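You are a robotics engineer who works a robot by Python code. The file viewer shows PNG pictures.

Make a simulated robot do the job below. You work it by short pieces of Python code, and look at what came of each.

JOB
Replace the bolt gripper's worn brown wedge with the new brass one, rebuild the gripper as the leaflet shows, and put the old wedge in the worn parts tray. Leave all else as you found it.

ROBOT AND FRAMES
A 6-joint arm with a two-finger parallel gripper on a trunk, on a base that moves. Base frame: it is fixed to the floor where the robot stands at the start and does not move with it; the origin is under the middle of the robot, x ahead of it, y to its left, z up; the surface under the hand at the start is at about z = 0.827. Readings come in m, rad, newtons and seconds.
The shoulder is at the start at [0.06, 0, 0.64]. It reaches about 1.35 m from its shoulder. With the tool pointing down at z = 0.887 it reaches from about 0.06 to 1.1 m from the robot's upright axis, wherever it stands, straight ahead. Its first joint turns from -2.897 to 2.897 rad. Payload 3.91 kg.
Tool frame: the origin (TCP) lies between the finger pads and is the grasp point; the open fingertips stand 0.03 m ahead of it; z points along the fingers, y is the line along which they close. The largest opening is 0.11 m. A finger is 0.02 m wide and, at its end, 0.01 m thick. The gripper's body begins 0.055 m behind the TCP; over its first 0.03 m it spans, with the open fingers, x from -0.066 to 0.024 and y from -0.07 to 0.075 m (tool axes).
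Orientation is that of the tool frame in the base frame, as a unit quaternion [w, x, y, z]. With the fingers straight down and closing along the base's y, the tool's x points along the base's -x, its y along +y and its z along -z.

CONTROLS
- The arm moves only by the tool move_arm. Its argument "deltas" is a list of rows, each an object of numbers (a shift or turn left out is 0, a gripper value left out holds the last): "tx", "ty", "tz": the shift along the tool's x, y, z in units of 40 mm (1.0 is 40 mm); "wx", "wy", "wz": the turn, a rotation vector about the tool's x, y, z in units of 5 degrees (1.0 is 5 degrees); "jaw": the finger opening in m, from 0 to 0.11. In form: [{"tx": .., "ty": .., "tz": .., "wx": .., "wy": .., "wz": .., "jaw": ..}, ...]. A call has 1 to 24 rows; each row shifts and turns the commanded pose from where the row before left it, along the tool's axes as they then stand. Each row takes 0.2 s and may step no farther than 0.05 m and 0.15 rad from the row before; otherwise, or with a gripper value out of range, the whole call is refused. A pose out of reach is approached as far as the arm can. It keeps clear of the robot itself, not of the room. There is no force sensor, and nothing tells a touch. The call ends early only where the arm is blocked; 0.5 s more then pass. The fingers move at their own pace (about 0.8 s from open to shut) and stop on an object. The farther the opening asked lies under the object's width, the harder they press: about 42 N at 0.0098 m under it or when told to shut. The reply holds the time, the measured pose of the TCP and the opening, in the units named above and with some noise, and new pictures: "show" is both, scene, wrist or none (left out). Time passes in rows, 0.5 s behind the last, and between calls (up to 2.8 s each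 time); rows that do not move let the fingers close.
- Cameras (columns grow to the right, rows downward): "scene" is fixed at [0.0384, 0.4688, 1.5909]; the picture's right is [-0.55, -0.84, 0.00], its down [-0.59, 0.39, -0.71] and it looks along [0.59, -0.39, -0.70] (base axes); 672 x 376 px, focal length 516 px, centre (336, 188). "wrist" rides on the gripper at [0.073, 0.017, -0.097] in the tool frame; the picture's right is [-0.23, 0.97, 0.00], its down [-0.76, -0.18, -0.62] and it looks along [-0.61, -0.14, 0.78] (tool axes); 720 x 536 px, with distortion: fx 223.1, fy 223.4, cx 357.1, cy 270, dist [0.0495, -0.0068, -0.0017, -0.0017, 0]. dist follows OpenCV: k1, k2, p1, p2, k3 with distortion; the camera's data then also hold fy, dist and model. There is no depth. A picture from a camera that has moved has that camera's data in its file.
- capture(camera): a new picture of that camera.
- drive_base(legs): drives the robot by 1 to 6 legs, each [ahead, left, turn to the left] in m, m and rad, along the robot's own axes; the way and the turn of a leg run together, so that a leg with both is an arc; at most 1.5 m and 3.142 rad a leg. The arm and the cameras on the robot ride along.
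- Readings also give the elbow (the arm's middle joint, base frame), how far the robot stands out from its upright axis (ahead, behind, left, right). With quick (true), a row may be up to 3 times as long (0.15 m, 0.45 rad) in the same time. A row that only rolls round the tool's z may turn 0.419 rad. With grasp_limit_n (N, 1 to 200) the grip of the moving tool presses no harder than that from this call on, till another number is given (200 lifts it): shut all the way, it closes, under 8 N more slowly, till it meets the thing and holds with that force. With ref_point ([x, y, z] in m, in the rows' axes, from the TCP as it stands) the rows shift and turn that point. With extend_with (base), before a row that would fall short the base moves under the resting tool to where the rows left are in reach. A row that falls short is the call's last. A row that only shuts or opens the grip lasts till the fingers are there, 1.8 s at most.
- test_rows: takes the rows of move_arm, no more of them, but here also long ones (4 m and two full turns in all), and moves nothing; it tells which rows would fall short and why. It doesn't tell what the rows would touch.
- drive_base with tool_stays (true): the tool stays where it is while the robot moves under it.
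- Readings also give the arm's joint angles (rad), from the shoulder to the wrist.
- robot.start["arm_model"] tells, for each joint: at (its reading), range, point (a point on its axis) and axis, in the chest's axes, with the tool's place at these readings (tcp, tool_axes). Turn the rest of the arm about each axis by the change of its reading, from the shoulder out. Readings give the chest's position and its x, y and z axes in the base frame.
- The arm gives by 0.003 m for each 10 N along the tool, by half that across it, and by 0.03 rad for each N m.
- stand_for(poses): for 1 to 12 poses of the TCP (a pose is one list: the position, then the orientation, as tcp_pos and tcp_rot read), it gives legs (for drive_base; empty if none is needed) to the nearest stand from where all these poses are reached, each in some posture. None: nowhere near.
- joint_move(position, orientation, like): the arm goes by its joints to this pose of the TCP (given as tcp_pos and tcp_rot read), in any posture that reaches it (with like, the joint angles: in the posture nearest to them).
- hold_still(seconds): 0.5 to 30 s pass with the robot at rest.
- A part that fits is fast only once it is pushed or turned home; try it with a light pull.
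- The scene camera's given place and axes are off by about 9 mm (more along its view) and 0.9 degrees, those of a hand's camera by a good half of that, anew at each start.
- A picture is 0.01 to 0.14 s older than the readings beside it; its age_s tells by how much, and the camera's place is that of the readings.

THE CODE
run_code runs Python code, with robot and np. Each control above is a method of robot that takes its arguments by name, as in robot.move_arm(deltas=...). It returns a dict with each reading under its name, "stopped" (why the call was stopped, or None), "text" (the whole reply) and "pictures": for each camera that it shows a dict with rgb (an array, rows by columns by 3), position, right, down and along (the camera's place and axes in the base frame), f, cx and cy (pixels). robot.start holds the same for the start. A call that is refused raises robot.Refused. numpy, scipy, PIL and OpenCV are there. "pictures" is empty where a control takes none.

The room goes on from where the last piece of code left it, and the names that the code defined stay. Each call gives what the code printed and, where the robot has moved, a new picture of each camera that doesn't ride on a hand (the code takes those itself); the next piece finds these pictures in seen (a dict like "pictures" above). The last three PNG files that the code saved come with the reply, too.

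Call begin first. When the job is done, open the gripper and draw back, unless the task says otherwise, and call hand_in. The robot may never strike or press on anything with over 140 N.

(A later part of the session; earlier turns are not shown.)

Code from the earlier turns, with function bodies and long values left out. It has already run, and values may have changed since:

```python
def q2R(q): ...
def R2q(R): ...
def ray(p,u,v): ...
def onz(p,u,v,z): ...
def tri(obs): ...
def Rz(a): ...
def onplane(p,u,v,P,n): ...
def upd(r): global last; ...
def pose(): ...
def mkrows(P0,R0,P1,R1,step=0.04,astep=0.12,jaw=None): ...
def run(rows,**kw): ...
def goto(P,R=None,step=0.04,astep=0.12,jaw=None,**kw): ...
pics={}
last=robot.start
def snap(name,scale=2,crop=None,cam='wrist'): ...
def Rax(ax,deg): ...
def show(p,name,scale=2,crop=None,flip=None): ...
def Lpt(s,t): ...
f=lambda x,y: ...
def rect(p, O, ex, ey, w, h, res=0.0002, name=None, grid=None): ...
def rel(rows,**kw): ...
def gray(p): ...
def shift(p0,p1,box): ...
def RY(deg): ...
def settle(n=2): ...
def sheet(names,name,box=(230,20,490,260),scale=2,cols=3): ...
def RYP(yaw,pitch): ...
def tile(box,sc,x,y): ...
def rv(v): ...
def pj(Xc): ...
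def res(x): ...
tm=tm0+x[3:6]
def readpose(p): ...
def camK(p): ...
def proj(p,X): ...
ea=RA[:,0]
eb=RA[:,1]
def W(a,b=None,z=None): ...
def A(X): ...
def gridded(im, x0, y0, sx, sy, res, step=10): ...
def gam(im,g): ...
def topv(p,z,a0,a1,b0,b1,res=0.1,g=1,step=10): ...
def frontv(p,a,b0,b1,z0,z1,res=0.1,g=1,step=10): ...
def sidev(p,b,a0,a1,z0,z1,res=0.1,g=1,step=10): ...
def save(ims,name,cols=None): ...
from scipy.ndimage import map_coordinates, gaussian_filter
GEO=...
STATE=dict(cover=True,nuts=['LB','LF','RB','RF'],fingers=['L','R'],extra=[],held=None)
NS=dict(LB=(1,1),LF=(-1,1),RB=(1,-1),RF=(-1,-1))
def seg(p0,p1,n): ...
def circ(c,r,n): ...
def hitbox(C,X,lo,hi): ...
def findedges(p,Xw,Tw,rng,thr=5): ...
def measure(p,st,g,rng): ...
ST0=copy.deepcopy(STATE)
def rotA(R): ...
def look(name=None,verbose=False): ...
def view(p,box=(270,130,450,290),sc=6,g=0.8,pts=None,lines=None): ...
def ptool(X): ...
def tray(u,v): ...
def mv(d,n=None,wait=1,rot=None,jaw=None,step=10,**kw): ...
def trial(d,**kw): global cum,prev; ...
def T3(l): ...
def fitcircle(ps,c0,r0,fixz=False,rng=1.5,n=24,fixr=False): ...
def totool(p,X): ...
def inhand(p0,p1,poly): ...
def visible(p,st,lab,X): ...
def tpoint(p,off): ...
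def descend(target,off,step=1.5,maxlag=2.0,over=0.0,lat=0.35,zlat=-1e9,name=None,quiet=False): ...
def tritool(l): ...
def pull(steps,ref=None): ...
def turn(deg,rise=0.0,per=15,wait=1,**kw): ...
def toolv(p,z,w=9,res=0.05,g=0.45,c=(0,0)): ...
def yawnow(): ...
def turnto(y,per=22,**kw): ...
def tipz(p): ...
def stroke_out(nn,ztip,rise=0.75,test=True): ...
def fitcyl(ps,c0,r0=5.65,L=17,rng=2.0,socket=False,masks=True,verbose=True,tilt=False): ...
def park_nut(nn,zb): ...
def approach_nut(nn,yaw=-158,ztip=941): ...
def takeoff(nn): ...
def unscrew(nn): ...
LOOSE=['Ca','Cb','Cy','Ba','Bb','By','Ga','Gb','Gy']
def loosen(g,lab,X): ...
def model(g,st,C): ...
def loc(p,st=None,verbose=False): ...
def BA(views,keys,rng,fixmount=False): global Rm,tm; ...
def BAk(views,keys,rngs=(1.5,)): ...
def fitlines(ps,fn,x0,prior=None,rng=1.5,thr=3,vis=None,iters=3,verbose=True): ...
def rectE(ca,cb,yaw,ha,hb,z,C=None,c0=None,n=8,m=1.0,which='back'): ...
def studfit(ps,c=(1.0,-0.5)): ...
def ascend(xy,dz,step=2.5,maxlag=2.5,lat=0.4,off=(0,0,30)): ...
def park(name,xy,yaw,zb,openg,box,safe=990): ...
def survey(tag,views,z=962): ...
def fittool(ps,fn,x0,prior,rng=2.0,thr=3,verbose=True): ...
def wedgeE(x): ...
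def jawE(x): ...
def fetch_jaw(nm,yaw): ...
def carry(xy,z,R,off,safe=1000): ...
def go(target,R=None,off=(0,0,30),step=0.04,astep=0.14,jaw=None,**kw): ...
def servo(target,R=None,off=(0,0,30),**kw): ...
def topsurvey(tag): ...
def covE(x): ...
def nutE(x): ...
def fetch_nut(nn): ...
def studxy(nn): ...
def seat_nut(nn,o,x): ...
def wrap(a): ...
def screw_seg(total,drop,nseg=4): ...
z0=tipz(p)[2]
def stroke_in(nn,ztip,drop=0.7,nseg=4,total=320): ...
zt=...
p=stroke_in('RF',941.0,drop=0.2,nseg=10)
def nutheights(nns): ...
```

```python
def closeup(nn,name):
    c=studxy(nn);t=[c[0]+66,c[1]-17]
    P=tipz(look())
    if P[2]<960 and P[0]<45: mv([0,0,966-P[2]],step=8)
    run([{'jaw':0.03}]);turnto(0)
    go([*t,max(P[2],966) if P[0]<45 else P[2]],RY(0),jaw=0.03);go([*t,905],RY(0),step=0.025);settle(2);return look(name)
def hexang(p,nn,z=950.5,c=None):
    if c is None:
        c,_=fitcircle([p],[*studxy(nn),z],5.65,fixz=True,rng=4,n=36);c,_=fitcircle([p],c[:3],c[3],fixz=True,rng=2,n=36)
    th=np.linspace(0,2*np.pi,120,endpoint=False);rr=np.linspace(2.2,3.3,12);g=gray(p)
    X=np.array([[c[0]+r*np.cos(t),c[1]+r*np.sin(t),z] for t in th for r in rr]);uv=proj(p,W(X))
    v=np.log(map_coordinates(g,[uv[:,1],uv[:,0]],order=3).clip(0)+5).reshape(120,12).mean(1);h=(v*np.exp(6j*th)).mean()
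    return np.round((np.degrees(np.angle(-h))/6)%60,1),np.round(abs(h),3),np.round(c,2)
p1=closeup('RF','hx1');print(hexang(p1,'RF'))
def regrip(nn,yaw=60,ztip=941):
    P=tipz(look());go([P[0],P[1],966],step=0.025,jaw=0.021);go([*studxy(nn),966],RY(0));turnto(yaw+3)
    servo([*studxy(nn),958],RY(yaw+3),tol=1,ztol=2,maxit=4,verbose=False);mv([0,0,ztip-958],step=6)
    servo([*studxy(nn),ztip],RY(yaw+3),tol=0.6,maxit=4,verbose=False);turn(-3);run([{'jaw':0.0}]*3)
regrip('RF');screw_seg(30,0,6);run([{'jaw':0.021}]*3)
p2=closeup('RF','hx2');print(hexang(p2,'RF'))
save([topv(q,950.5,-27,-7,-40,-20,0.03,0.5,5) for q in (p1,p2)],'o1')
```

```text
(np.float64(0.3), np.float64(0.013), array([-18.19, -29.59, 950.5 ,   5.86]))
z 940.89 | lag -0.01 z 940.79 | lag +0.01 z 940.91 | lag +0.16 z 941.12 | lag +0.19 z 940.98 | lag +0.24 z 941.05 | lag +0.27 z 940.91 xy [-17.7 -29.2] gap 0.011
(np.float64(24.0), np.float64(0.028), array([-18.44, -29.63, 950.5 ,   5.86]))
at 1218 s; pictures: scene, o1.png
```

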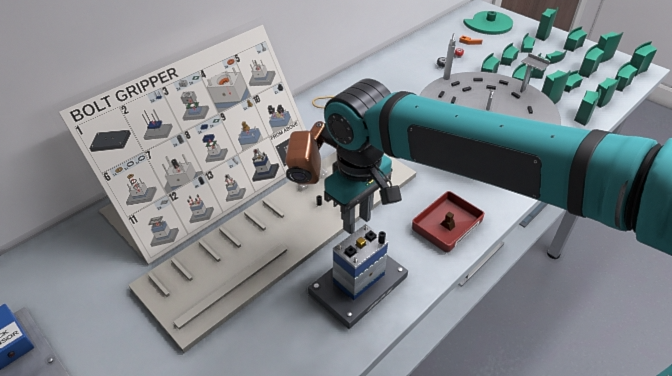

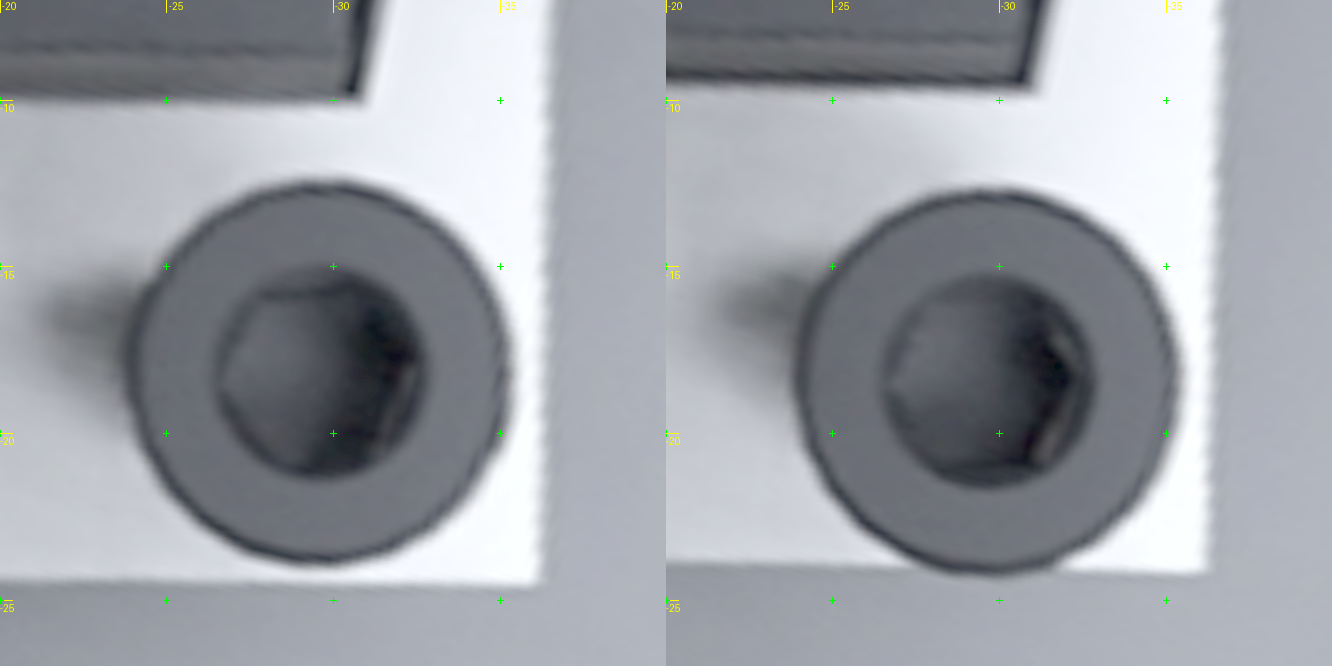

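```python
STATE['nuts']=[]
cu={}
for nn in ['RB','LB','LF']: cu[nn]=closeup(nn,'cs'+nn)
save([topv(cu[nn],938,studxy(nn)[0]-8,studxy(nn)[0]+8,studxy(nn)[1]-8,studxy(nn)[1]+8,0.03,1,2) for nn in cu],'o1')
for nn in cu: print(nn,cu[nn]['q'],cu[nn]['loose'].round(2),A(cu[nn]['T'][0]+cu[nn]['T'][1]@tm).round(1),fitcircle([cu[nn]],[*studxy(nn),938],2.5,fixz=True,rng=2.5))
```

```text
RB (158, 0.10034770029831938, array([0.1252, 0.106 , 0.1388])) [ 0.61 -0.62 -1.12  0.69 -0.56 -0.3   0.45 -0.6  -0.05] [  14.3  -29.8 1033.7] (array([ 18.53, -30.93, 938.  ,   2.41]), np.float64(0.38))
LB (154, 0.08627245816699902, array([0.1247, 0.1743, 0.1881])) [ 0.63 -0.54 -0.97  0.69 -0.56 -0.3   0.45 -0.6  -0.05] [  15.7   32.4 1033.6] (array([ 19.38,  29.38, 938.  ,   3.1 ]), np.float64(0.06))
LF (182, 0.11262057703463837, array([0.11  , 0.1191, 0.0988])) [ 0.49 -0.54 -0.9   0.69 -0.56 -0.3   0.45 -0.6  -0.05] [ -20.2   33.  1035. ] (array([-17.24,  29.68, 938.  ,   2.57]), np.float64(0.39))
at 1225 s; pictures: scene, o1.png
```

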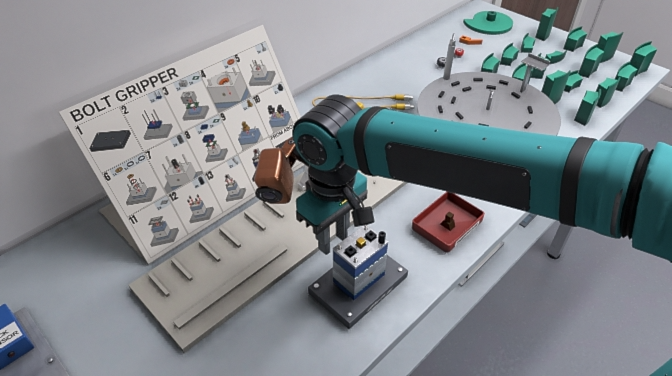

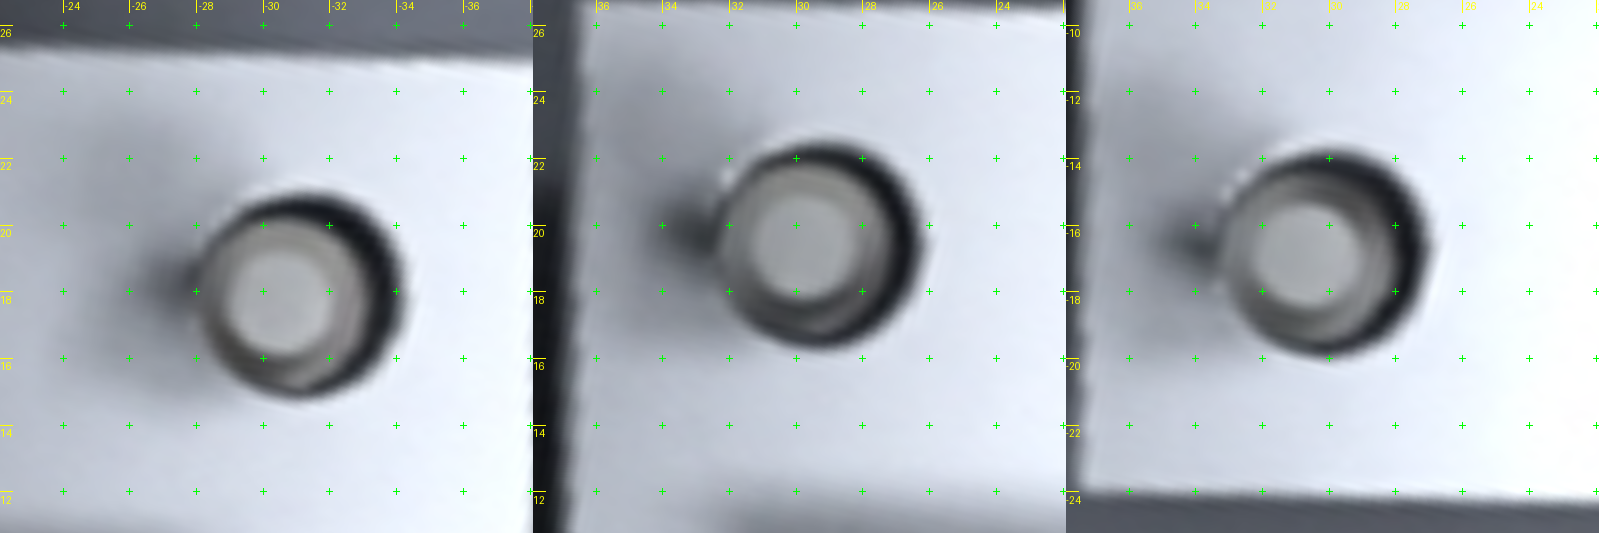

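```python
SXY=dict(RB=(17.6,-30.45),LB=(19.15,29.9),LF=(-16.95,30.6),RF=(-18.3,-29.6))
def studxy(nn): return np.array(SXY[nn],float)
GEO.update(Ca=0.5,Cb=-0.5,Cy=-1.0,Ba=0.5,Bb=-0.4,By=-1.0,Ga=0.3,Gb=-0.3,Gy=-0.9)
P=tipz(look());go([P[0],P[1],966],step=0.025,jaw=0.08)
ps=survey('v',[(0,0),(-90,0),(0,50),(90,0),(160,0)],z=968)
o,x,pu=fetch_nut('LB')
off,p,lag=seat_nut('LB',o,x)
save([view(pu,(330,190,400,260),8,0.6,pts=ptool(np.vstack([e[0] for e in nutE(x)]))),view(p,(300,160,420,270),5,0.6)],'o1')
```

```text
n 811 mad 0.115 ds mean [ 0.23  0.03 -0.12 -0.12  0.31  0.01] sd [0.06 0.24 0.4  0.38 0.44 0.26]
{'Ca': 0.54, 'Cb': -0.74, 'Cy': -0.97, 'Ba': 0.5, 'Bb': -0.66, 'By': -1.11, 'Ga': 0.31, 'Gb': -0.46, 'Gy': -0.96} [0.08 0.12 0.08 0.14 0.15 0.2  0.12 0.13 0.16]
servo 3 ok at [181.93 -78.19 864.87] err [ 0.41  0.23 -0.87] yaw,lean [90.02  0.05 -0.04] n 99 mad 0.06 gap 0.0219
servo 2 ok at [182.41 -78.13 845.21] err [-0.07  0.17 -0.61] yaw,lean [90.02  0.07 -0.03] n 65 mad 0.06 gap 0.0219
expected [ 0.45  0.02 40.98] 0.0107
[ 0.24  0.59 -0.   40.98] n 20 mad 0.04
servo 2 ok at [ 19.41  29.81 942.38] err [-0.26  0.09  0.62] yaw,lean [166.14  -0.14   0.09] n 148 mad 0.16 gap 0.0107
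19.7,30.6,941.2(+0.1) | 20.1,30.0,940.7(+0.8) | 19.4,30.0,939.4(+0.6) | 19.4,29.5,937.8(+0.2) | 19.6,29.5,936.6(+0.3) | 19.3,29.8,935.1(-0.0) | 18.6,29.9,933.1(-0.8) | 18.8,29.9,933.1(+0.3) | 18.7,29.8,933.1(+1.5) | 18.7,29.8,933.1(+2.1) | LAG lean [166.09  -0.14   0.16] n 139 sd [0.21 0.16 0.28]
at 1268 s; pictures: scene, o1.png
```

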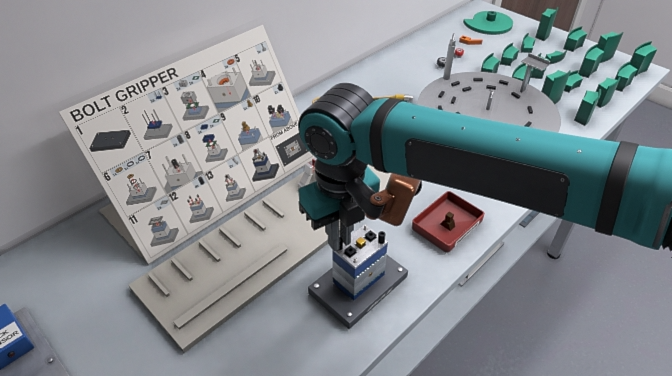

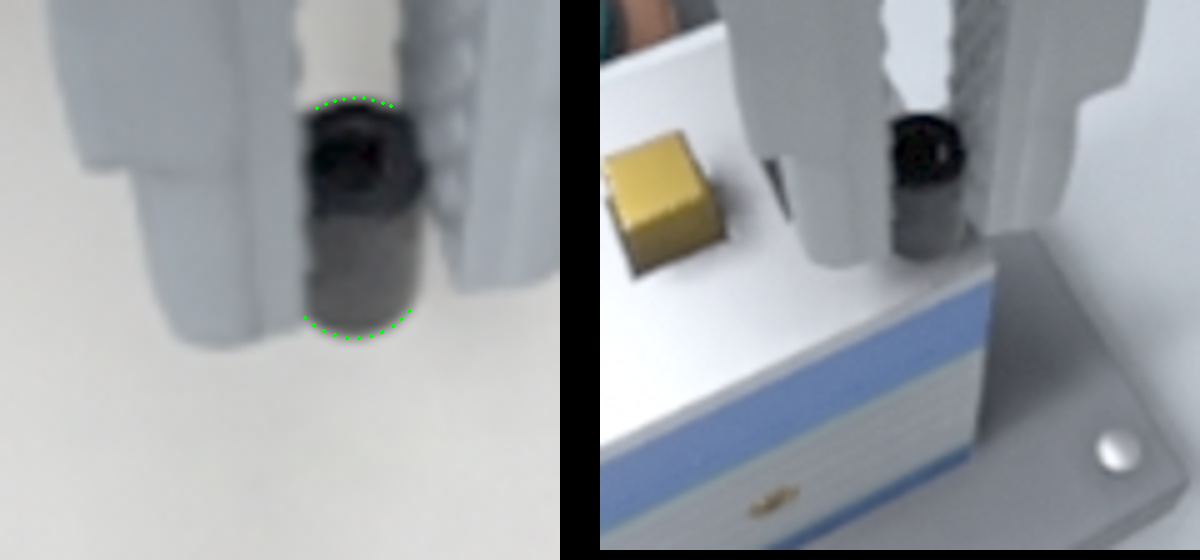

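```python
def screw_down(nn):
    mv([0,0,0.6],wait=1)
    p=screw_seg(324,0.7,2)
    z0=tipz(p)[2];mv([0,0,4],wait=2);p=look();d=tipz(p)[2]-z0;print('pull',round(d,2));mv([0,0,-2.6],wait=1)
    assert d<1.0,'not caught'
    zt=942.2
    for i in range(4):
        p=stroke_in(nn,zt,drop=0.7 if i<3 else 0.2,nseg=4);zt=max(zt-0.7,940.8)
    run([{'jaw':0.021}]*3);mv([0,0,25],step=8)
screw_down('LB')
```

```text
z 944.03 | lag -0.17 z 944.04 | lag +0.15 z 943.75 xy [18.9 29.8] gap 0.0107
pull 0.44
z 941.98 | lag -0.00 z 942.41 | lag -0.22 z 942.18 | lag +0.13 z 941.64 | lag +0.08 z 942.17 xy [18.5 29.5] gap 0.011
z 941.38 | lag -0.07 z 941.41 | lag -0.22 z 941.22 | lag -0.24 z 940.83 | lag -0.19 z 940.07 xy [17.7 29.1] gap 0.0109
z 939.69 | lag -0.14 z 940.32 | lag -0.02 z 940.25 | lag +0.22 z 939.83 | lag +0.21 z 939.88 xy [19.4 29.8] gap 0.011
z 940.36 | lag +0.14 z 941.12 | lag +0.29 z 940.72 | lag +0.23 z 940.73 | lag +0.20 z 940.57 xy [19.2 29.6] gap 0.0108
at 1343 s; pictures: scene
```

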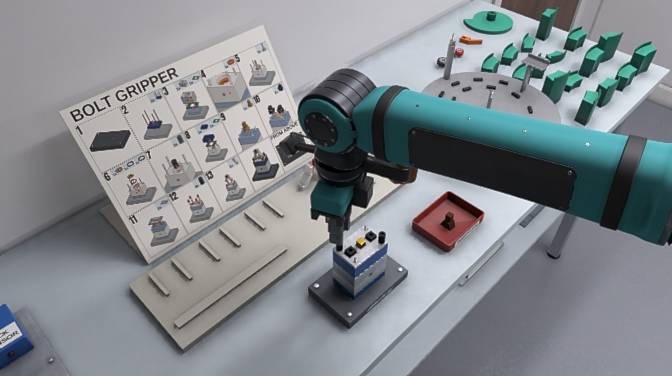

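```python
def studclose(nn):
    p=closeup(nn,'cs'+nn);c=studxy(nn)
    # top disc: brightest round spot near the expected place
    best=None;g=gray(p)
    x,m=fitcircle([p],[*c,941],1.55,fixz=True,rng=2.0,fixr=True)
    print(nn,'disc',x,m);return p,x
ims=[]
for nn in ['RB','LF']:
    p,x=studclose(nn);ims.append(topv(p,941,studxy(nn)[0]-8,studxy(nn)[0]+8,studxy(nn)[1]-8,studxy(nn)[1]+8,0.03,1,2))
for nn in ['LB','RF']:
    p=closeup(nn,'hx'+nn);print(nn,hexang(p,nn));ims.append(topv(p,950.5,studxy(nn)[0]-8,studxy(nn)[0]+8,studxy(nn)[1]-8,studxy(nn)[1]+8,0.03,0.5,2))
save(ims,'o1',2)
```

```text
RB disc [ 17.8  -30.51 941.     1.55] 0.05
LF disc [-16.9   30.91 941.     1.55] 0.22
LB (np.float64(31.4), np.float64(0.009), array([ 19.08,  29.53, 950.5 ,   5.88]))
RF (np.float64(36.6), np.float64(0.014), array([-18.66, -29.5 , 950.5 ,   5.87]))
at 1356 s; pictures: scene, o1.png
```

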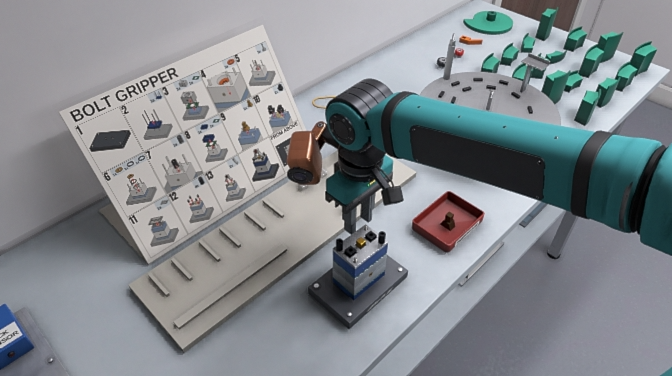

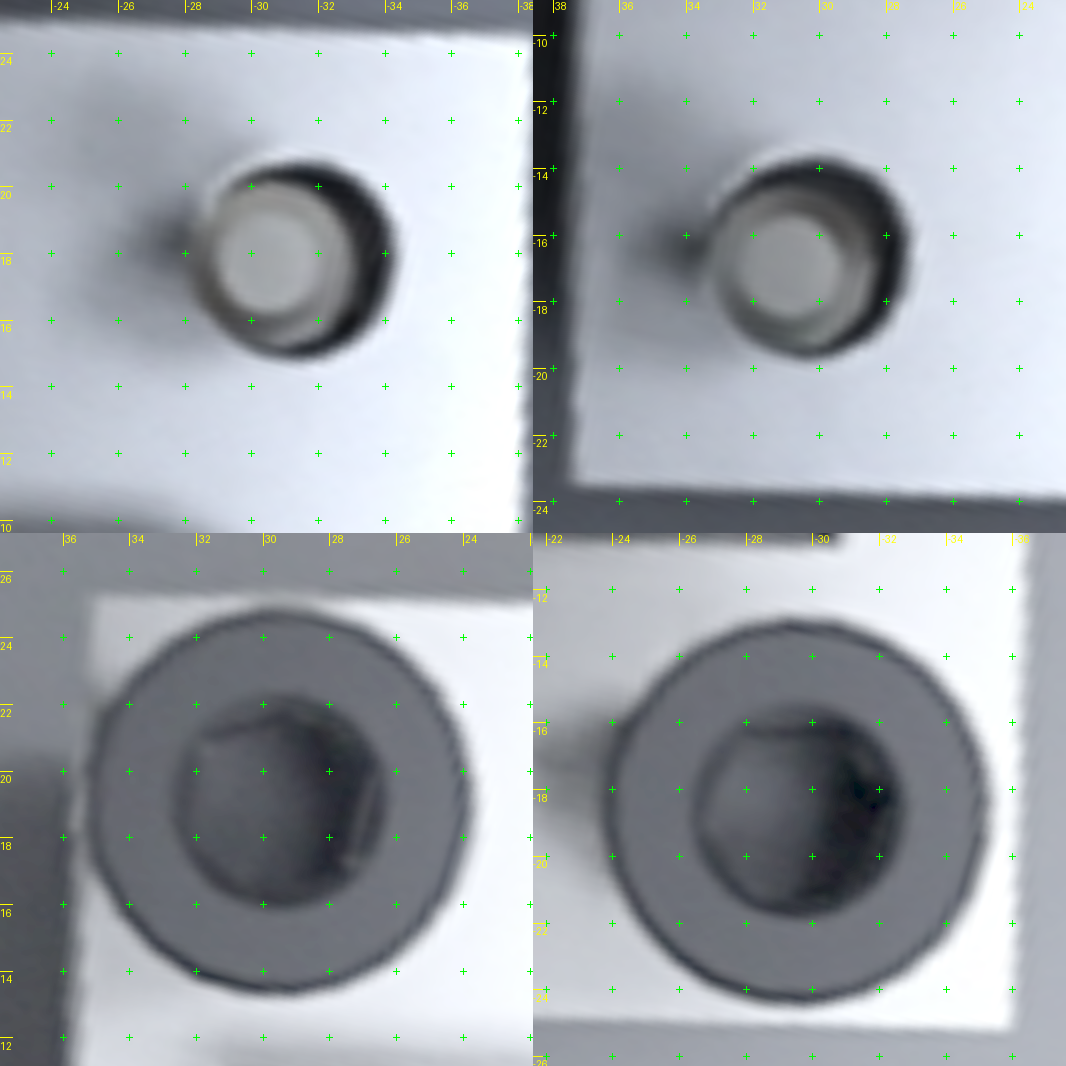

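```python
SXY.update(RB=(17.7,-30.5),LF=(-16.95,30.8),LB=(19.1,29.7),RF=(-18.4,-29.55))
P=tipz(look());go([P[0],P[1],985],step=0.025)
o,x,pu=fetch_nut('RB')
off,p,lag=seat_nut('RB',o,x)
assert tpoint(p,off)[2]<934.2
screw_down('RB')
```

```text
servo 2 ok at [ 132.77 -100.95  864.42] err [-0.11 -0.25 -0.42] yaw,lean [90.26  0.26  0.1 ] n 51 mad 0.08 gap 0.0221
servo 14 NOT OK at [ 133.01 -102.2   843.86] err [-0.34  1.    0.74] yaw,lean [89.84 -0.02  0.1 ] n 26 mad 0.06 gap 0.0221
expected [-0.76  0.05 39.75] 0.0111
[-1.47 -1.08 -0.01 39.75] n 20 mad 0.04
servo 8 ok at [ 17.97 -30.43 942.55] err [-0.27 -0.07  0.45] yaw,lean [165.91  -0.11   0.06] n 100 mad 0.10 gap 0.0111
17.5,-30.4,941.2(-0.1) | 17.6,-29.7,939.7(-0.5) | 17.4,-30.5,938.2(-0.7) | 17.4,-30.6,938.2(+0.4) | 17.6,-30.9,936.4(-0.1) | 17.6,-30.8,935.5(+0.2) | 17.8,-30.6,934.4(+0.2) | 17.7,-30.6,933.4(+0.5) | 17.6,-30.5,933.4(+1.7) | LAG lean [165.96  -0.12   0.07] n 98 sd [0.22 0.16 0.3 ]
z 943.19 | lag +0.11 z 942.77 | lag +0.23 z 942.44 xy [ 19.2 -30.8] gap 0.011
pull 0.34
z 942.75 | lag +0.05 z 942.76 | lag -0.09 z 942.53 | lag -0.04 z 942.79 | lag -0.17 z 942.46 xy [ 18.  -30.3] gap 0.0113
z 941.78 | lag +0.18 z 941.47 | lag +0.13 z 941.08 | lag -0.19 z 941.12 | lag -0.36 z 940.78 xy [ 18.3 -30.2] gap 0.011
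z 941.08 | lag +0.03 z 941.18 | lag -0.08 z 940.58 | lag -0.17 z 940.68 | lag +0.12 z 940.26 xy [ 18.2 -30.1] gap 0.0111
z 941.27 | lag +0.23 z 941.26 | lag +0.10 z 941.02 | lag +0.35 z 940.82 | lag +0.18 z 940.71 xy [ 16.6 -31. ] gap 0.0111
at 1464 s; pictures: scene
```

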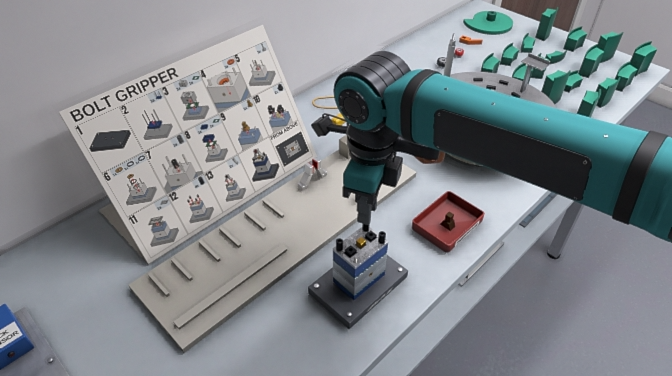

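```python
p,x=studclose('LF');save(topv(p,941,-25,-9,22,38,0.03,1,2),'o1')
if np.hypot(*(x[:2]-studxy('LF')))<2: SXY['LF']=tuple(x[:2])
P=tipz(look());go([P[0],P[1],985],step=0.025)
o,x,pu=fetch_nut('LF')
off,p,lag=seat_nut('LF',o,x)
assert tpoint(p,off)[2]<934.2
screw_down('LF')
```

```text
LF disc [-17.01  30.65 941.     1.55] 0.19
servo 1 ok at [ 135.4  -138.65  864.08] err [-0.37  0.46 -0.08] yaw,lean [90.17  0.25 -0.02] n 54 mad 0.06 gap 0.0219
servo 4 ok at [ 134.9  -137.99  844.69] err [ 0.12 -0.2  -0.09] yaw,lean [90.17 -0.18 -0.29] n 37 mad 0.05 gap 0.0219
expected [ 0.01  0.24 39.81] 0.0108
[ 0.4   0.86  0.04 39.81] n 20 mad 0.06
servo 12 NOT OK at [-17.83  30.29 942.04] err [0.82 0.36 0.96] yaw,lean [165.83   0.11  -0.05] n 164 mad 0.06 gap 0.0108
-16.9,30.3,941.1(+0.2) | -17.0,30.3,941.0(+1.4) | -16.7,31.0,939.1(+0.7) | -16.4,30.2,937.8(+0.6) | -16.7,30.5,935.6(-0.4) | -16.7,30.5,935.5(+0.7) | -17.2,30.7,934.4(+0.8) | -17.2,30.8,934.3(+1.9) | LAG lean [165.87   0.12  -0.17] n 159 sd [0.13 0.16 0.23]
Traceback (most recent call last):
  File "code95", line 7, in <module>
    assert tpoint(p,off)[2]<934.2
           ^^^^^^^^^^^^^^^^^^^^^^
AssertionError
at 1503 s; pictures: scene, o1.png
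```

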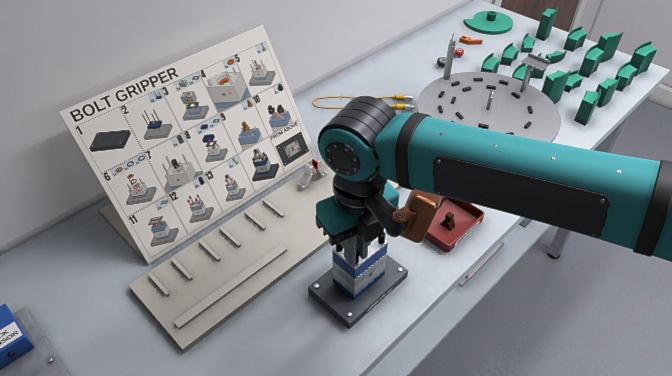

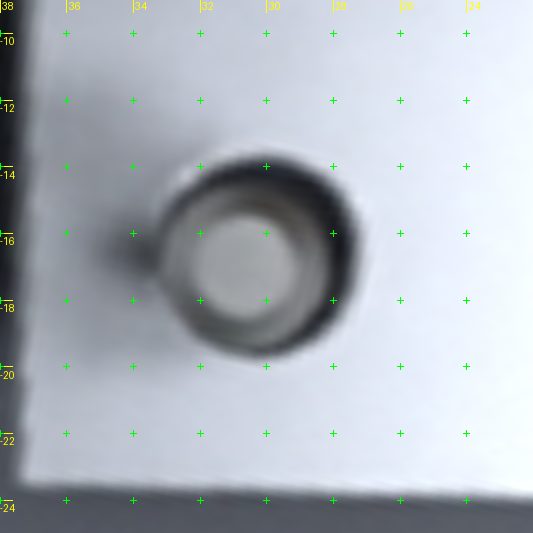

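```python
screw_down('LF')
```

```text
z 944.06 | lag -0.12 z 943.35 | lag -0.08 z 943.13 xy [-18.2  30.9] gap 0.0108
pull 0.26
z 942.04 | lag +0.47 z 941.84 | lag -0.03 z 941.76 | lag -0.16 z 941.33 | lag +0.04 z 941.89 xy [-16.7  31.4] gap 0.0109
z 940.98 | lag -0.30 z 940.99 | lag -0.25 z 940.82 | lag -0.10 z 940.39 | lag +0.12 z 940.56 xy [-17.2  31.2] gap 0.0108
z 940.74 | lag -0.04 z 940.64 | lag -0.28 z 940.36 | lag +0.09 z 940.06 | lag -0.31 z 940.14 xy [-17.3  31.2] gap 0.0108
z 940.16 | lag +0.11 z 940.11 | lag +0.38 z 940.06 | lag +0.62 z 939.67 | lag +0.58 z 940.33 xy [-17.3  30.9] gap 0.011
at 1572 s; pictures: scene
```

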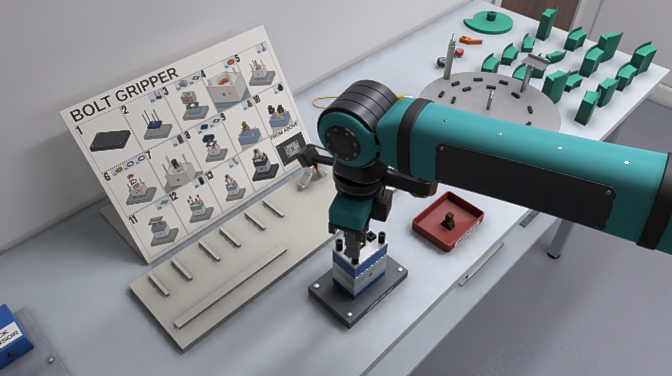

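```python
go([0,0,1000],jaw=0.11,step=0.025);turnto(-85)
newv=[]
for nm in ['c14','c13','c12','c11','c10','c7','c0','c2']:
    P,R=pics[nm]['T']
    go(A(P),R,off=(0,0,0),astep=0.13);settle();look('z'+nm);newv.append('z'+nm)
BAk(newv,LOOSE+['z3','z4'][:0])
old=[pics[n[1:]] for n in newv];new=[pics[n] for n in newv]
for q in old: q.setdefault('st',ST0)
for nn in NS:
    print(nn);a_=fitcyl(old,[NS[nn][0]*18+0.2,NS[nn][1]*30,950.4]);b_=fitcyl(new,[*studxy(nn),950.6]);SXY[nn]=tuple(b_[:2])
c1=[0.2,0,0,25.9,38,930.8];fitlines(old,lambda x,C:rectE(*x,C,c1,n=20),c1,[2,2,2,0.01,0.01,1])
c1=[0.8,-0.6,-1.3,25.9,38,930.8];fitlines(new,lambda x,C:rectE(*x,C,c1,n=20),c1,[2,2,2,0.01,0.01,1])
save([frontv(pics['c12'],-18,-45,45,920,960,0.06,0.7,5),frontv(pics['zc12'],-17.7,-45,45,920,960,0.06,0.7,5)],'o1',1)
```

```text
n 1333 mad 0.118 ds mean [ 0.17 -0.26 -0.11  0.19  0.04  0.09] sd [0.28 0.22 0.2  0.38 0.38 0.49]
{'Ca': 0.52, 'Cb': -0.49, 'Cy': -1.15, 'Ba': 0.41, 'Bb': -0.36, 'By': -1.13, 'Ga': 0.34, 'Gb': -0.04, 'Gy': -0.95} [0.08 0.21 0.14 0.09 0.09 0.09 0.08 0.08 0.06]
LB
nut top [ 18.21  30.02 950.36] r 5.66 lean [-0. -0.] n 121 mad 0.08
nut top [ 18.99  29.87 950.27] r 5.63 lean [0. 0.] n 200 mad 0.12
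LF
nut top [-17.7   29.97 950.54] r 5.63 lean [ 0. -0.] n 179 mad 0.16
nut top [-17.01  30.71 950.3 ] r 5.62 lean [-0. -0.] n 173 mad 0.13
RB
nut top [ 18.3  -29.86 950.31] r 5.68 lean [0. 0.] n 128 mad 0.12
nut top [ 17.48 -30.01 950.25] r 5.62 lean [0. 0.] n 206 mad 0.12
RF
nut top [-17.67 -29.95 950.6 ] r 5.60 lean [-0.  0.] n 183 mad 0.17
nut top [-18.48 -29.08 950.61] r 5.60 lean [0. 0.] n 195 mad 0.18
[  0.28  -0.12  -0.03  25.9   38.   930.74] n 270 mad 0.16
[  0.83  -0.43  -1.55  25.9   37.99 930.6 ] n 312 mad 0.16
at 1596 s; pictures: scene, o1.png
```

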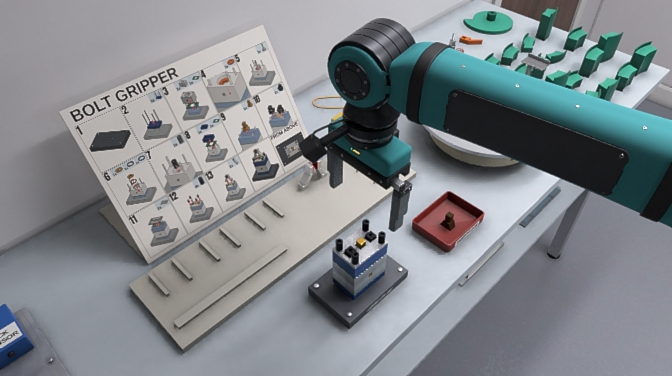

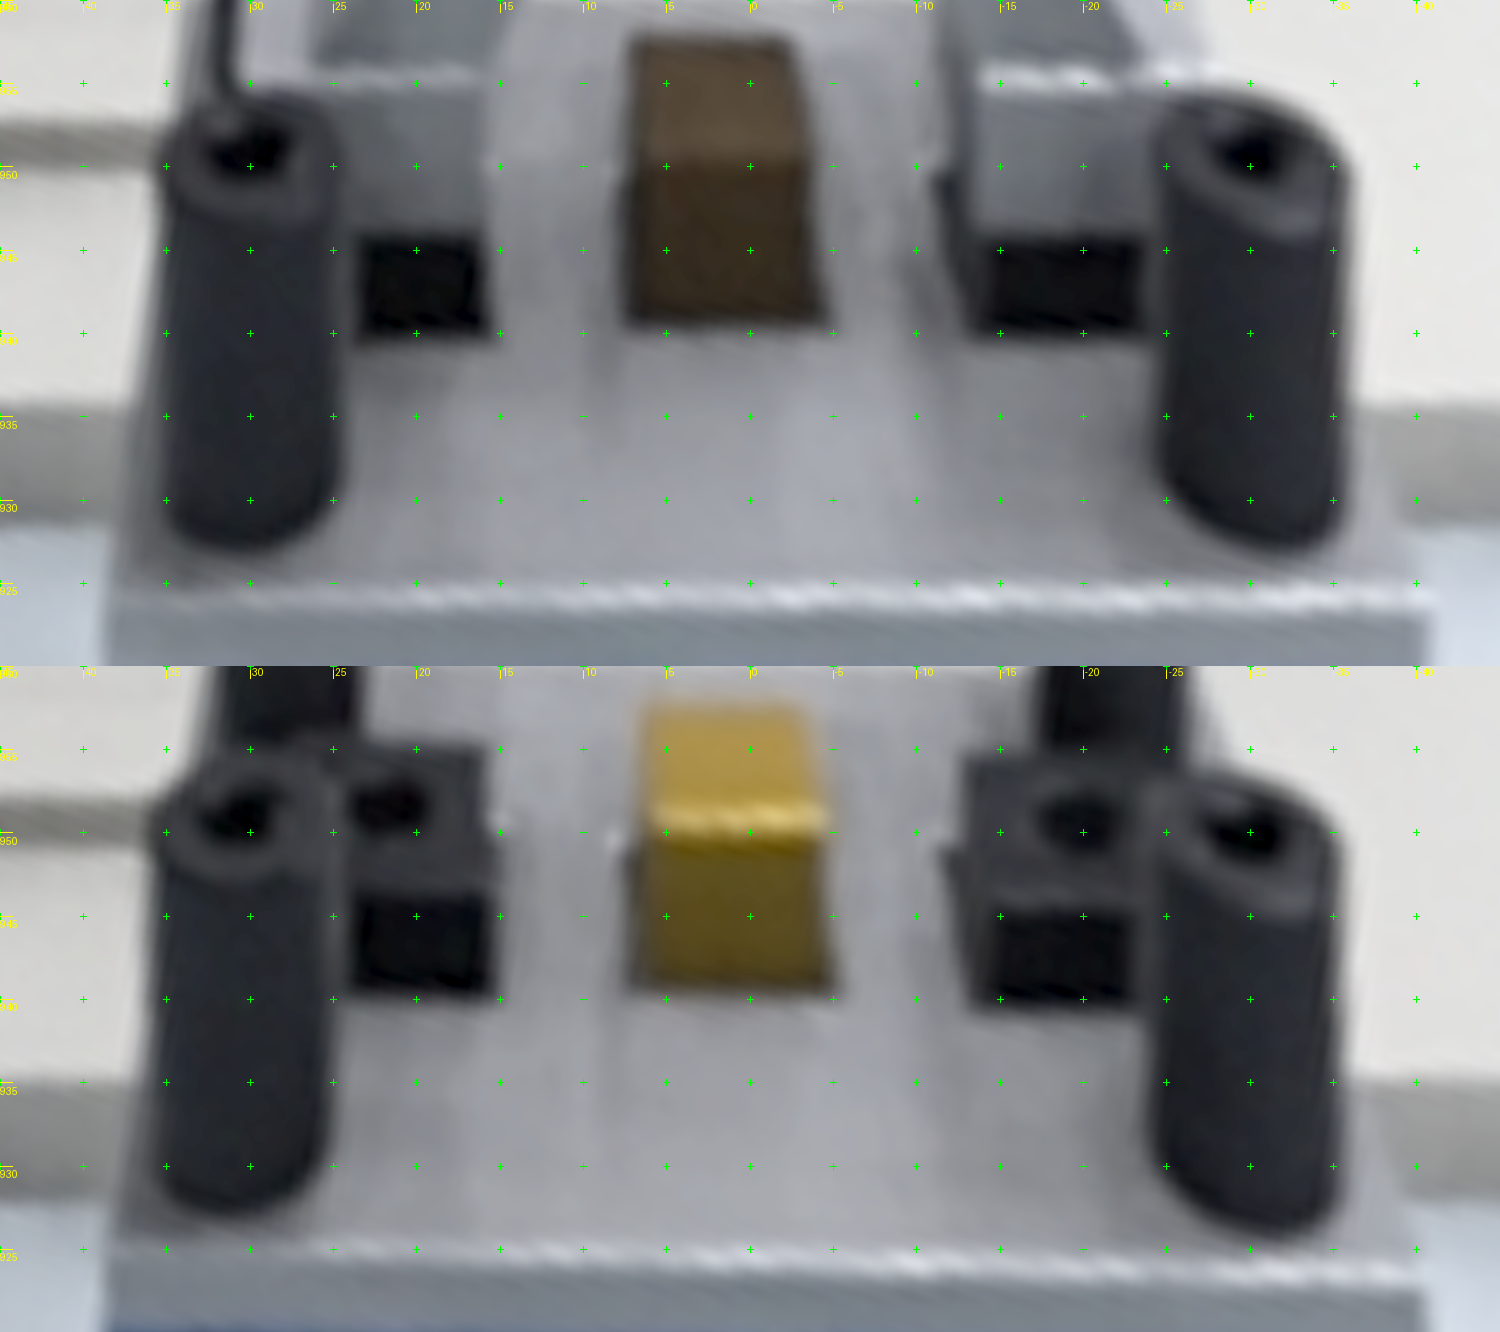

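```python
go([0,0,985],RY(0),jaw=0.03)
order=['RF','LB','RB','LF']
hb={nn:closeup(nn,'hb'+nn) for nn in order}
for nn in order:
    regrip(nn,yaw=90,ztip=940.5);print(nn,end=' ');screw_seg(150,0.1,5);run([{'jaw':0.021}]*3);mv([0,0,25],step=8)
ha={nn:closeup(nn,'ha'+nn) for nn in order}
def hexview(p,nn):
    c=hexang(p,nn)[2];im=rect(p,W(c[0]+4.5,c[1]+4.5,950.3),-eb,-ea,0.009,0.009,0.00002).astype(float).mean(2)
    lo,hi=np.percentile(im,[1,99]);return np.repeat((np.clip((im-lo)/(hi-lo),0,1)**0.7*255).astype(np.uint8)[...,None],3,2)
save([hexview(hb[n],n) for n in order]+[hexview(ha[n],n) for n in order],'o1',4)
```

```text
RF z 940.71 | lag +0.35 z 941.12 | lag +0.29 z 940.64 | lag +0.34 z 940.56 | lag +0.13 z 940.60 | lag +0.18 z 940.20 xy [-19.1 -28.3] gap 0.0109
LB z 940.63 | lag +0.06 z 940.31 | lag +0.19 z 940.85 | lag +0.28 z 940.81 | lag +0.00 z 940.87 | lag +0.23 z 940.73 xy [19.2 29.7] gap 0.0107
RB z 941.00 | lag -0.09 z 941.17 | lag +0.11 z 940.61 | lag -0.02 z 940.70 | lag -0.01 z 940.71 | lag -0.19 z 940.55 xy [ 17.1 -29.4] gap 0.011
LF z 941.35 | lag +0.14 z 941.00 | lag +0.13 z 940.79 | lag +0.11 z 941.53 | lag +0.38 z 940.79 | lag +0.12 z 940.75 xy [-16.8  30.8] gap 0.0106
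at 1693 s; pictures: scene, o1.png
```

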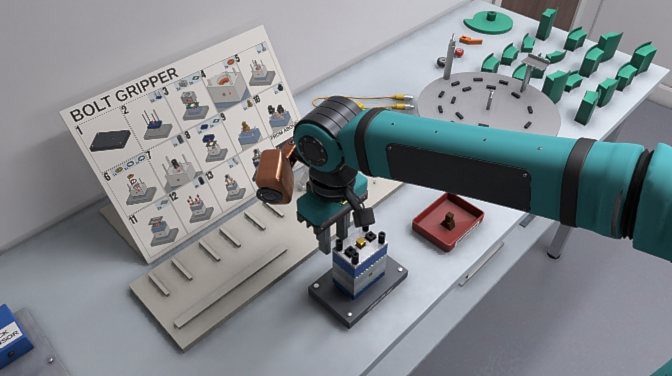

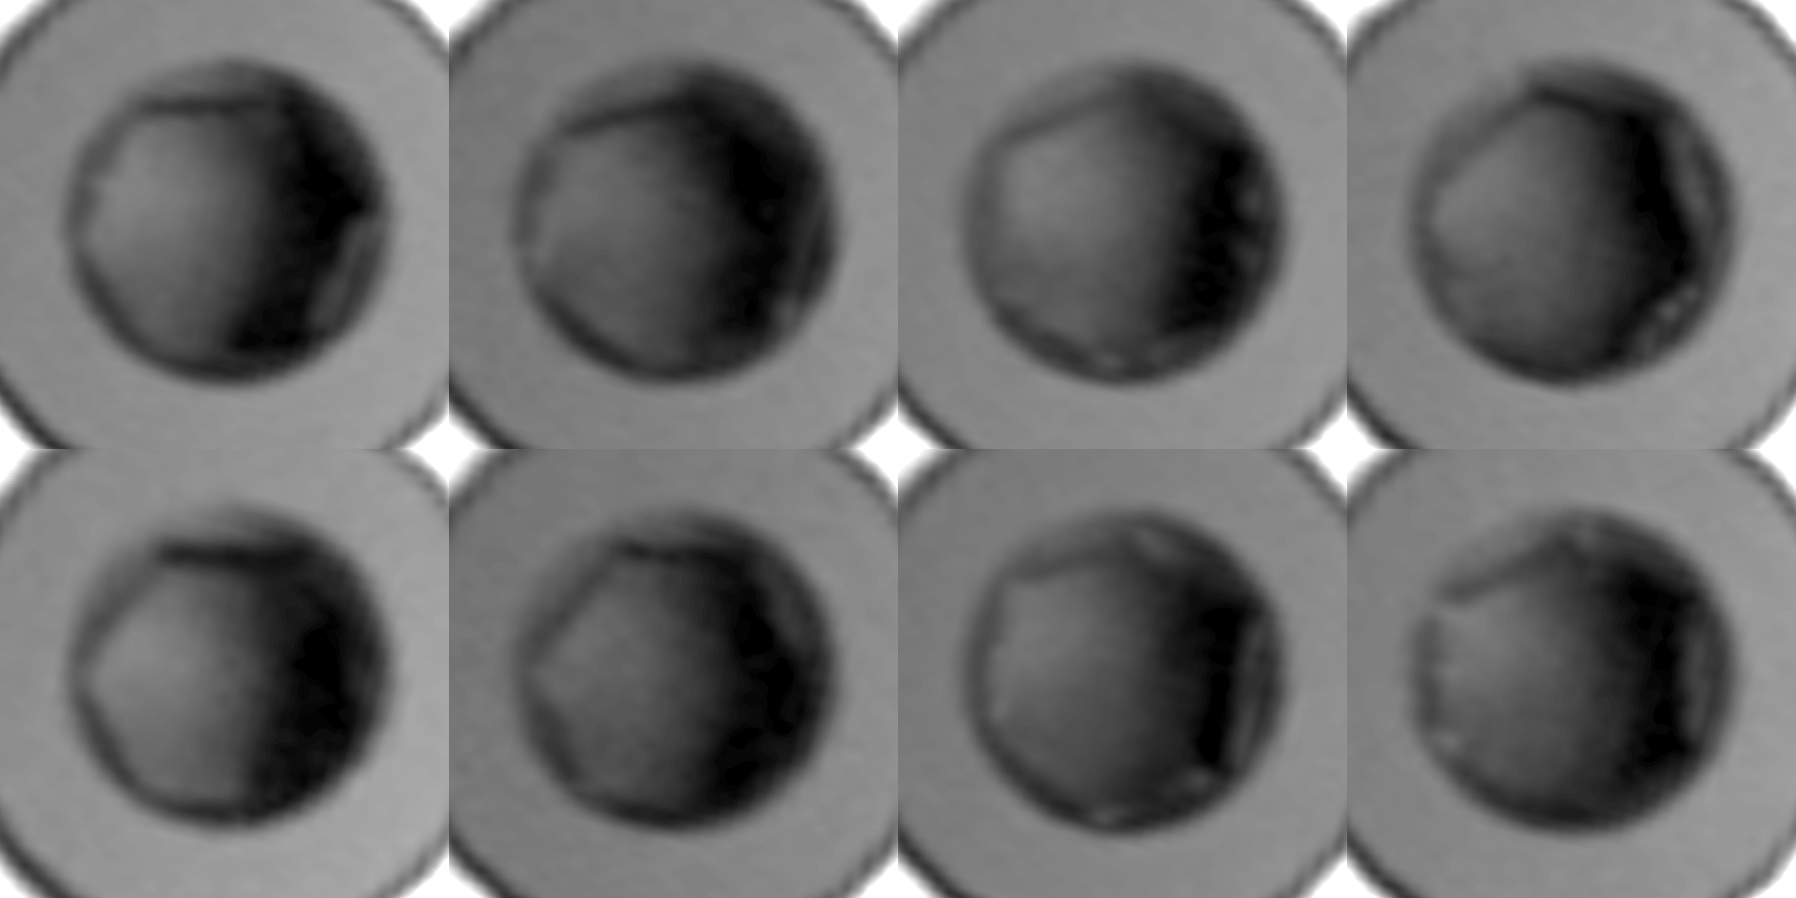

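```python
for nn in order:
    regrip(nn,yaw=60,ztip=940.5);print(nn,end=' ');screw_seg(25,0,2);run([{'jaw':0.021}]*3);mv([0,0,25],step=8)
hc={nn:closeup(nn,'hc'+nn) for nn in order}
save([hexview(ha[n],n) for n in order]+[hexview(hc[n],n) for n in order],'o1',4)
print({n:hexang(hc[n],n)[2] for n in order})
```

```text
RF z 940.47 | lag +0.35 z 940.37 | lag +0.40 z 940.30 xy [-18.7 -29.2] gap 0.0106
LB z 940.51 | lag +0.14 z 940.49 | lag +0.08 z 940.50 xy [18.9 29.6] gap 0.0109
RB z 940.56 | lag +0.43 z 940.39 | lag +0.41 z 940.49 xy [ 18.1 -29.7] gap 0.011
LF z 939.67 | lag +0.01 z 939.88 | lag +0.27 z 939.44 xy [-17.2  30.4] gap 0.011
{'RF': array([-18.52, -28.99, 950.5 ,   5.88]), 'LB': array([ 19.08,  29.95, 950.5 ,   5.86]), 'RB': array([ 17.68, -30.11, 950.5 ,   5.83]), 'LF': array([-16.86,  31.22, 950.5 ,   5.89])}
at 1754 s; pictures: scene, o1.png
```

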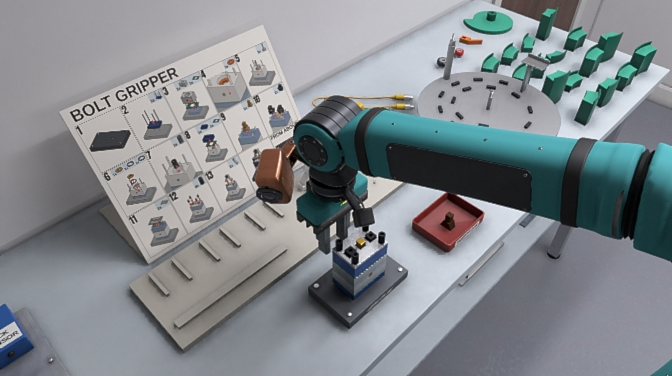

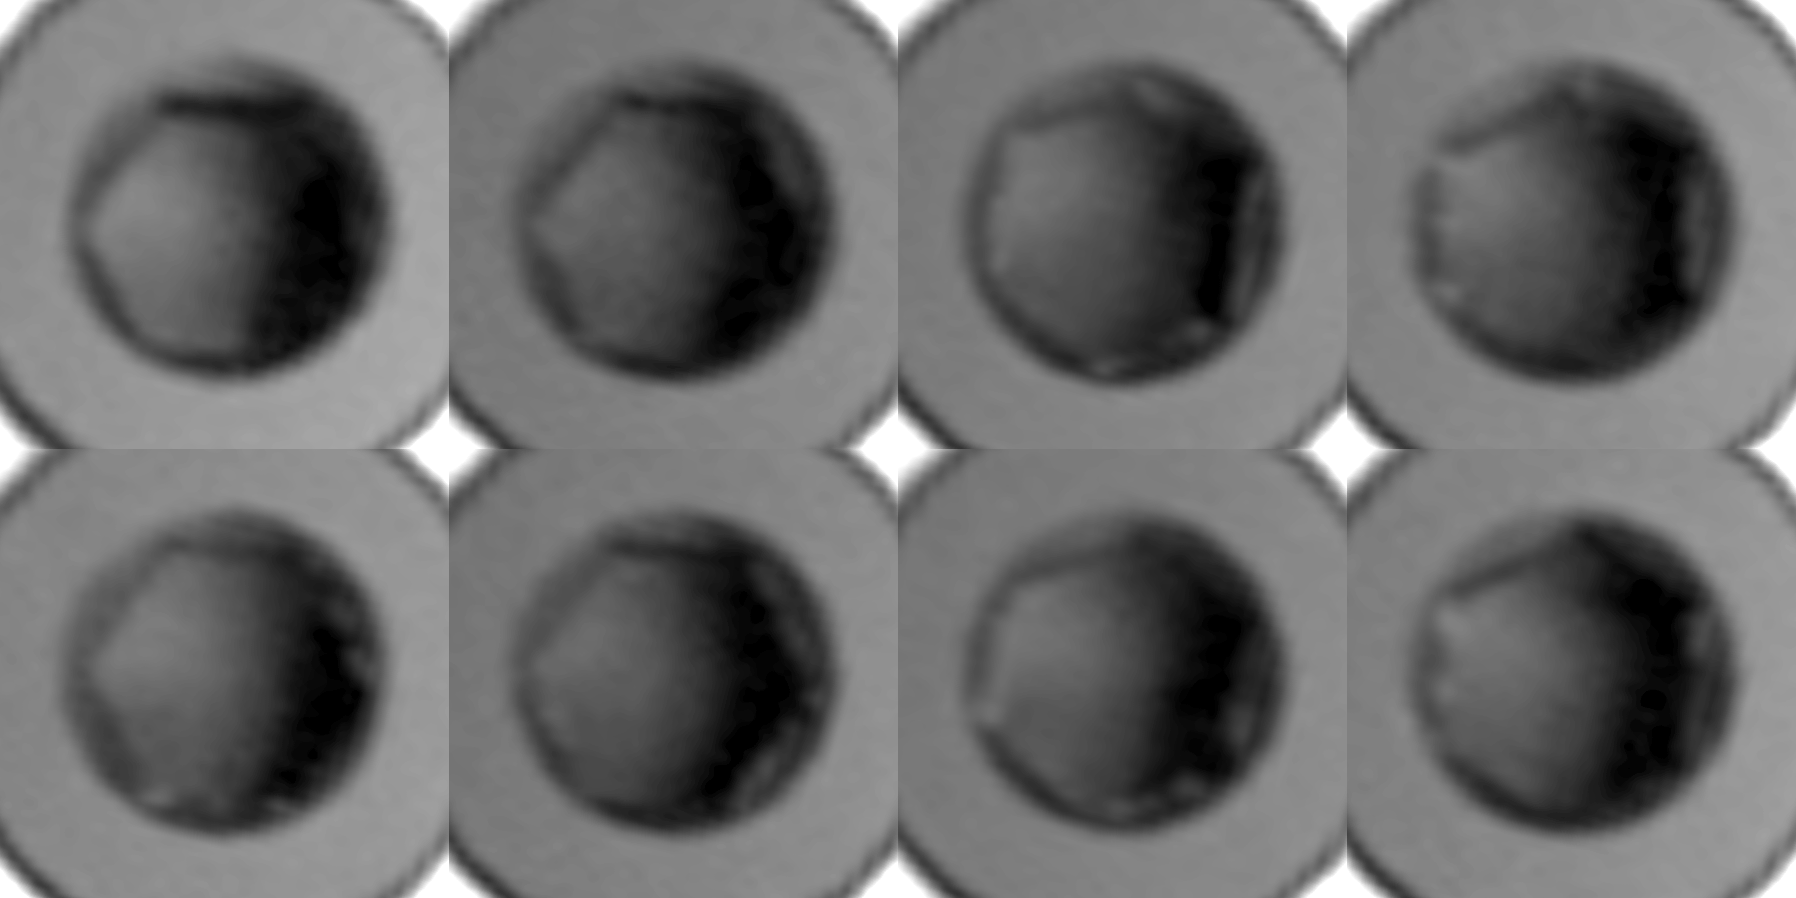

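```python
for nn in NS:
    STATE['extra'].pop('s'+nn,None)
P=tipz(look());go([P[0],P[1],970],step=0.025,jaw=0.068);go([0.5,0,970],RY(0));turnto(88.5)
servo([0.6,-0.2,945],RY(88.5),tol=0.8,ztol=2,maxit=5);mv([0,0,-33],step=8)
servo([0.6,-0.2,912],RY(88.5),tol=0.5,ztol=1.5,maxit=6)
run([{'jaw':0.056}]*2+[{'jaw':0.04}]*3);p=look('sq0',True)
for i in range(6):
    y=rotA(p['T'][1])[0];X=tipz(p);e=np.array([0.1,0])-X[:2]
    if abs(y-90)<0.2: break
    mv([e[0]*0.4,e[1]*0.4,0],rot=[0,0,min(0.7,(90-y))],wait=2);p=look();print(rotA(p['T'][1]).round(2),tipz(p).round(2),p['loose'].round(2))
run([{'jaw':0.056}]*2+[{'jaw':0.07}]*2);mv([0,0,56],step=10)
GEO.update(Ca=0.3,Cb=-0.5,Cy=-0.1,Ba=0.2,Bb=-0.4,By=-0.1,Ga=0.1,Gb=-0.1,Gy=0.0)
ps=survey('y',[(90,0),(90,50),(0,0),(0,50),(-90,50),(-90,0)],z=968)
JH={'R':fitcircle(ps,[0.2,-23.6,938.3],3.25)[0],'L':fitcircle(ps,[0.4,22.6,938.3],3.25)[0]};print(JH)
for b in(-23.6,22.6):
    c2=[0.3,b,0,7,7,938];fitlines(ps,lambda x,C:rectE(*x,C,c2),c2,[2,2,2,0.1,0.1,1])
save([topv(q,938,-32,32,-44,44,0.14,0.55) for q in ps[:6]],'o1',3)
```

```text
servo 2 ok at [  0.54  -0.66 944.81] err [0.06 0.46 0.19] yaw,lean [88.57  0.08  0.22] n 206 mad 0.09 gap 0.0679
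servo 1 ok at [  0.2    0.07 911.23] err [ 0.4  -0.27  0.77] yaw,lean [88.54  0.05  0.26] n 198 mad 0.08 gap 0.0679
loc n 192 mad 0.08 sd [0.09 0.1  0.18] corr [ 0.74  1.3   0.56 -0.25  0.1  -0.39] loose [ 0.5  -0.49 -1.07  0.25 -0.13 -1.14  0.18  0.19 -0.95]
TCP [  0.91  -0.62 941.38] yaw,lean [88.56 -0.04  0.17] gap 0.0517
[88.73  0.03  0.16] [  0.78  -0.51 911.54] [ 0.45 -0.49 -1.04  0.25 -0.17 -1.15  0.13  0.22 -0.89]
[89.44  0.18  0.18] [  0.44  -0.51 911.61] [ 0.4  -0.49 -1.05  0.27 -0.18 -1.14  0.06  0.27 -0.67]
[90.14  0.26  0.16] [  0.19  -0.49 911.69] [ 0.55 -0.49 -1.11  0.39 -0.29 -1.12 -0.    0.31 -0.42]
n 882 mad 0.123 ds mean [ 0.24 -0.    0.1   0.15  0.33  0.39] sd [0.35 0.39 0.52 0.48 0.35 0.29]
{'Ca': 0.09, 'Cb': -0.21, 'Cy': -0.14, 'Ba': 0.17, 'Bb': -0.04, 'By': -0.21, 'Ga': -0.21, 'Gb': 0.11, 'Gy': 0.22} [0.07 0.1  0.11 0.21 0.18 0.36 0.15 0.16 0.18]
{'R': array([  0.23, -23.38, 938.03,   3.32]), 'L': array([  0.16,  22.6 , 937.85,   3.27])}
[  0.28 -23.48  -0.1    6.99   6.86 937.55] n 103 mad 0.12
[  0.32  22.77   0.07   7.01   6.92 937.4 ] n 96 mad 0.12
at 1780 s; pictures: scene, o1.png
```

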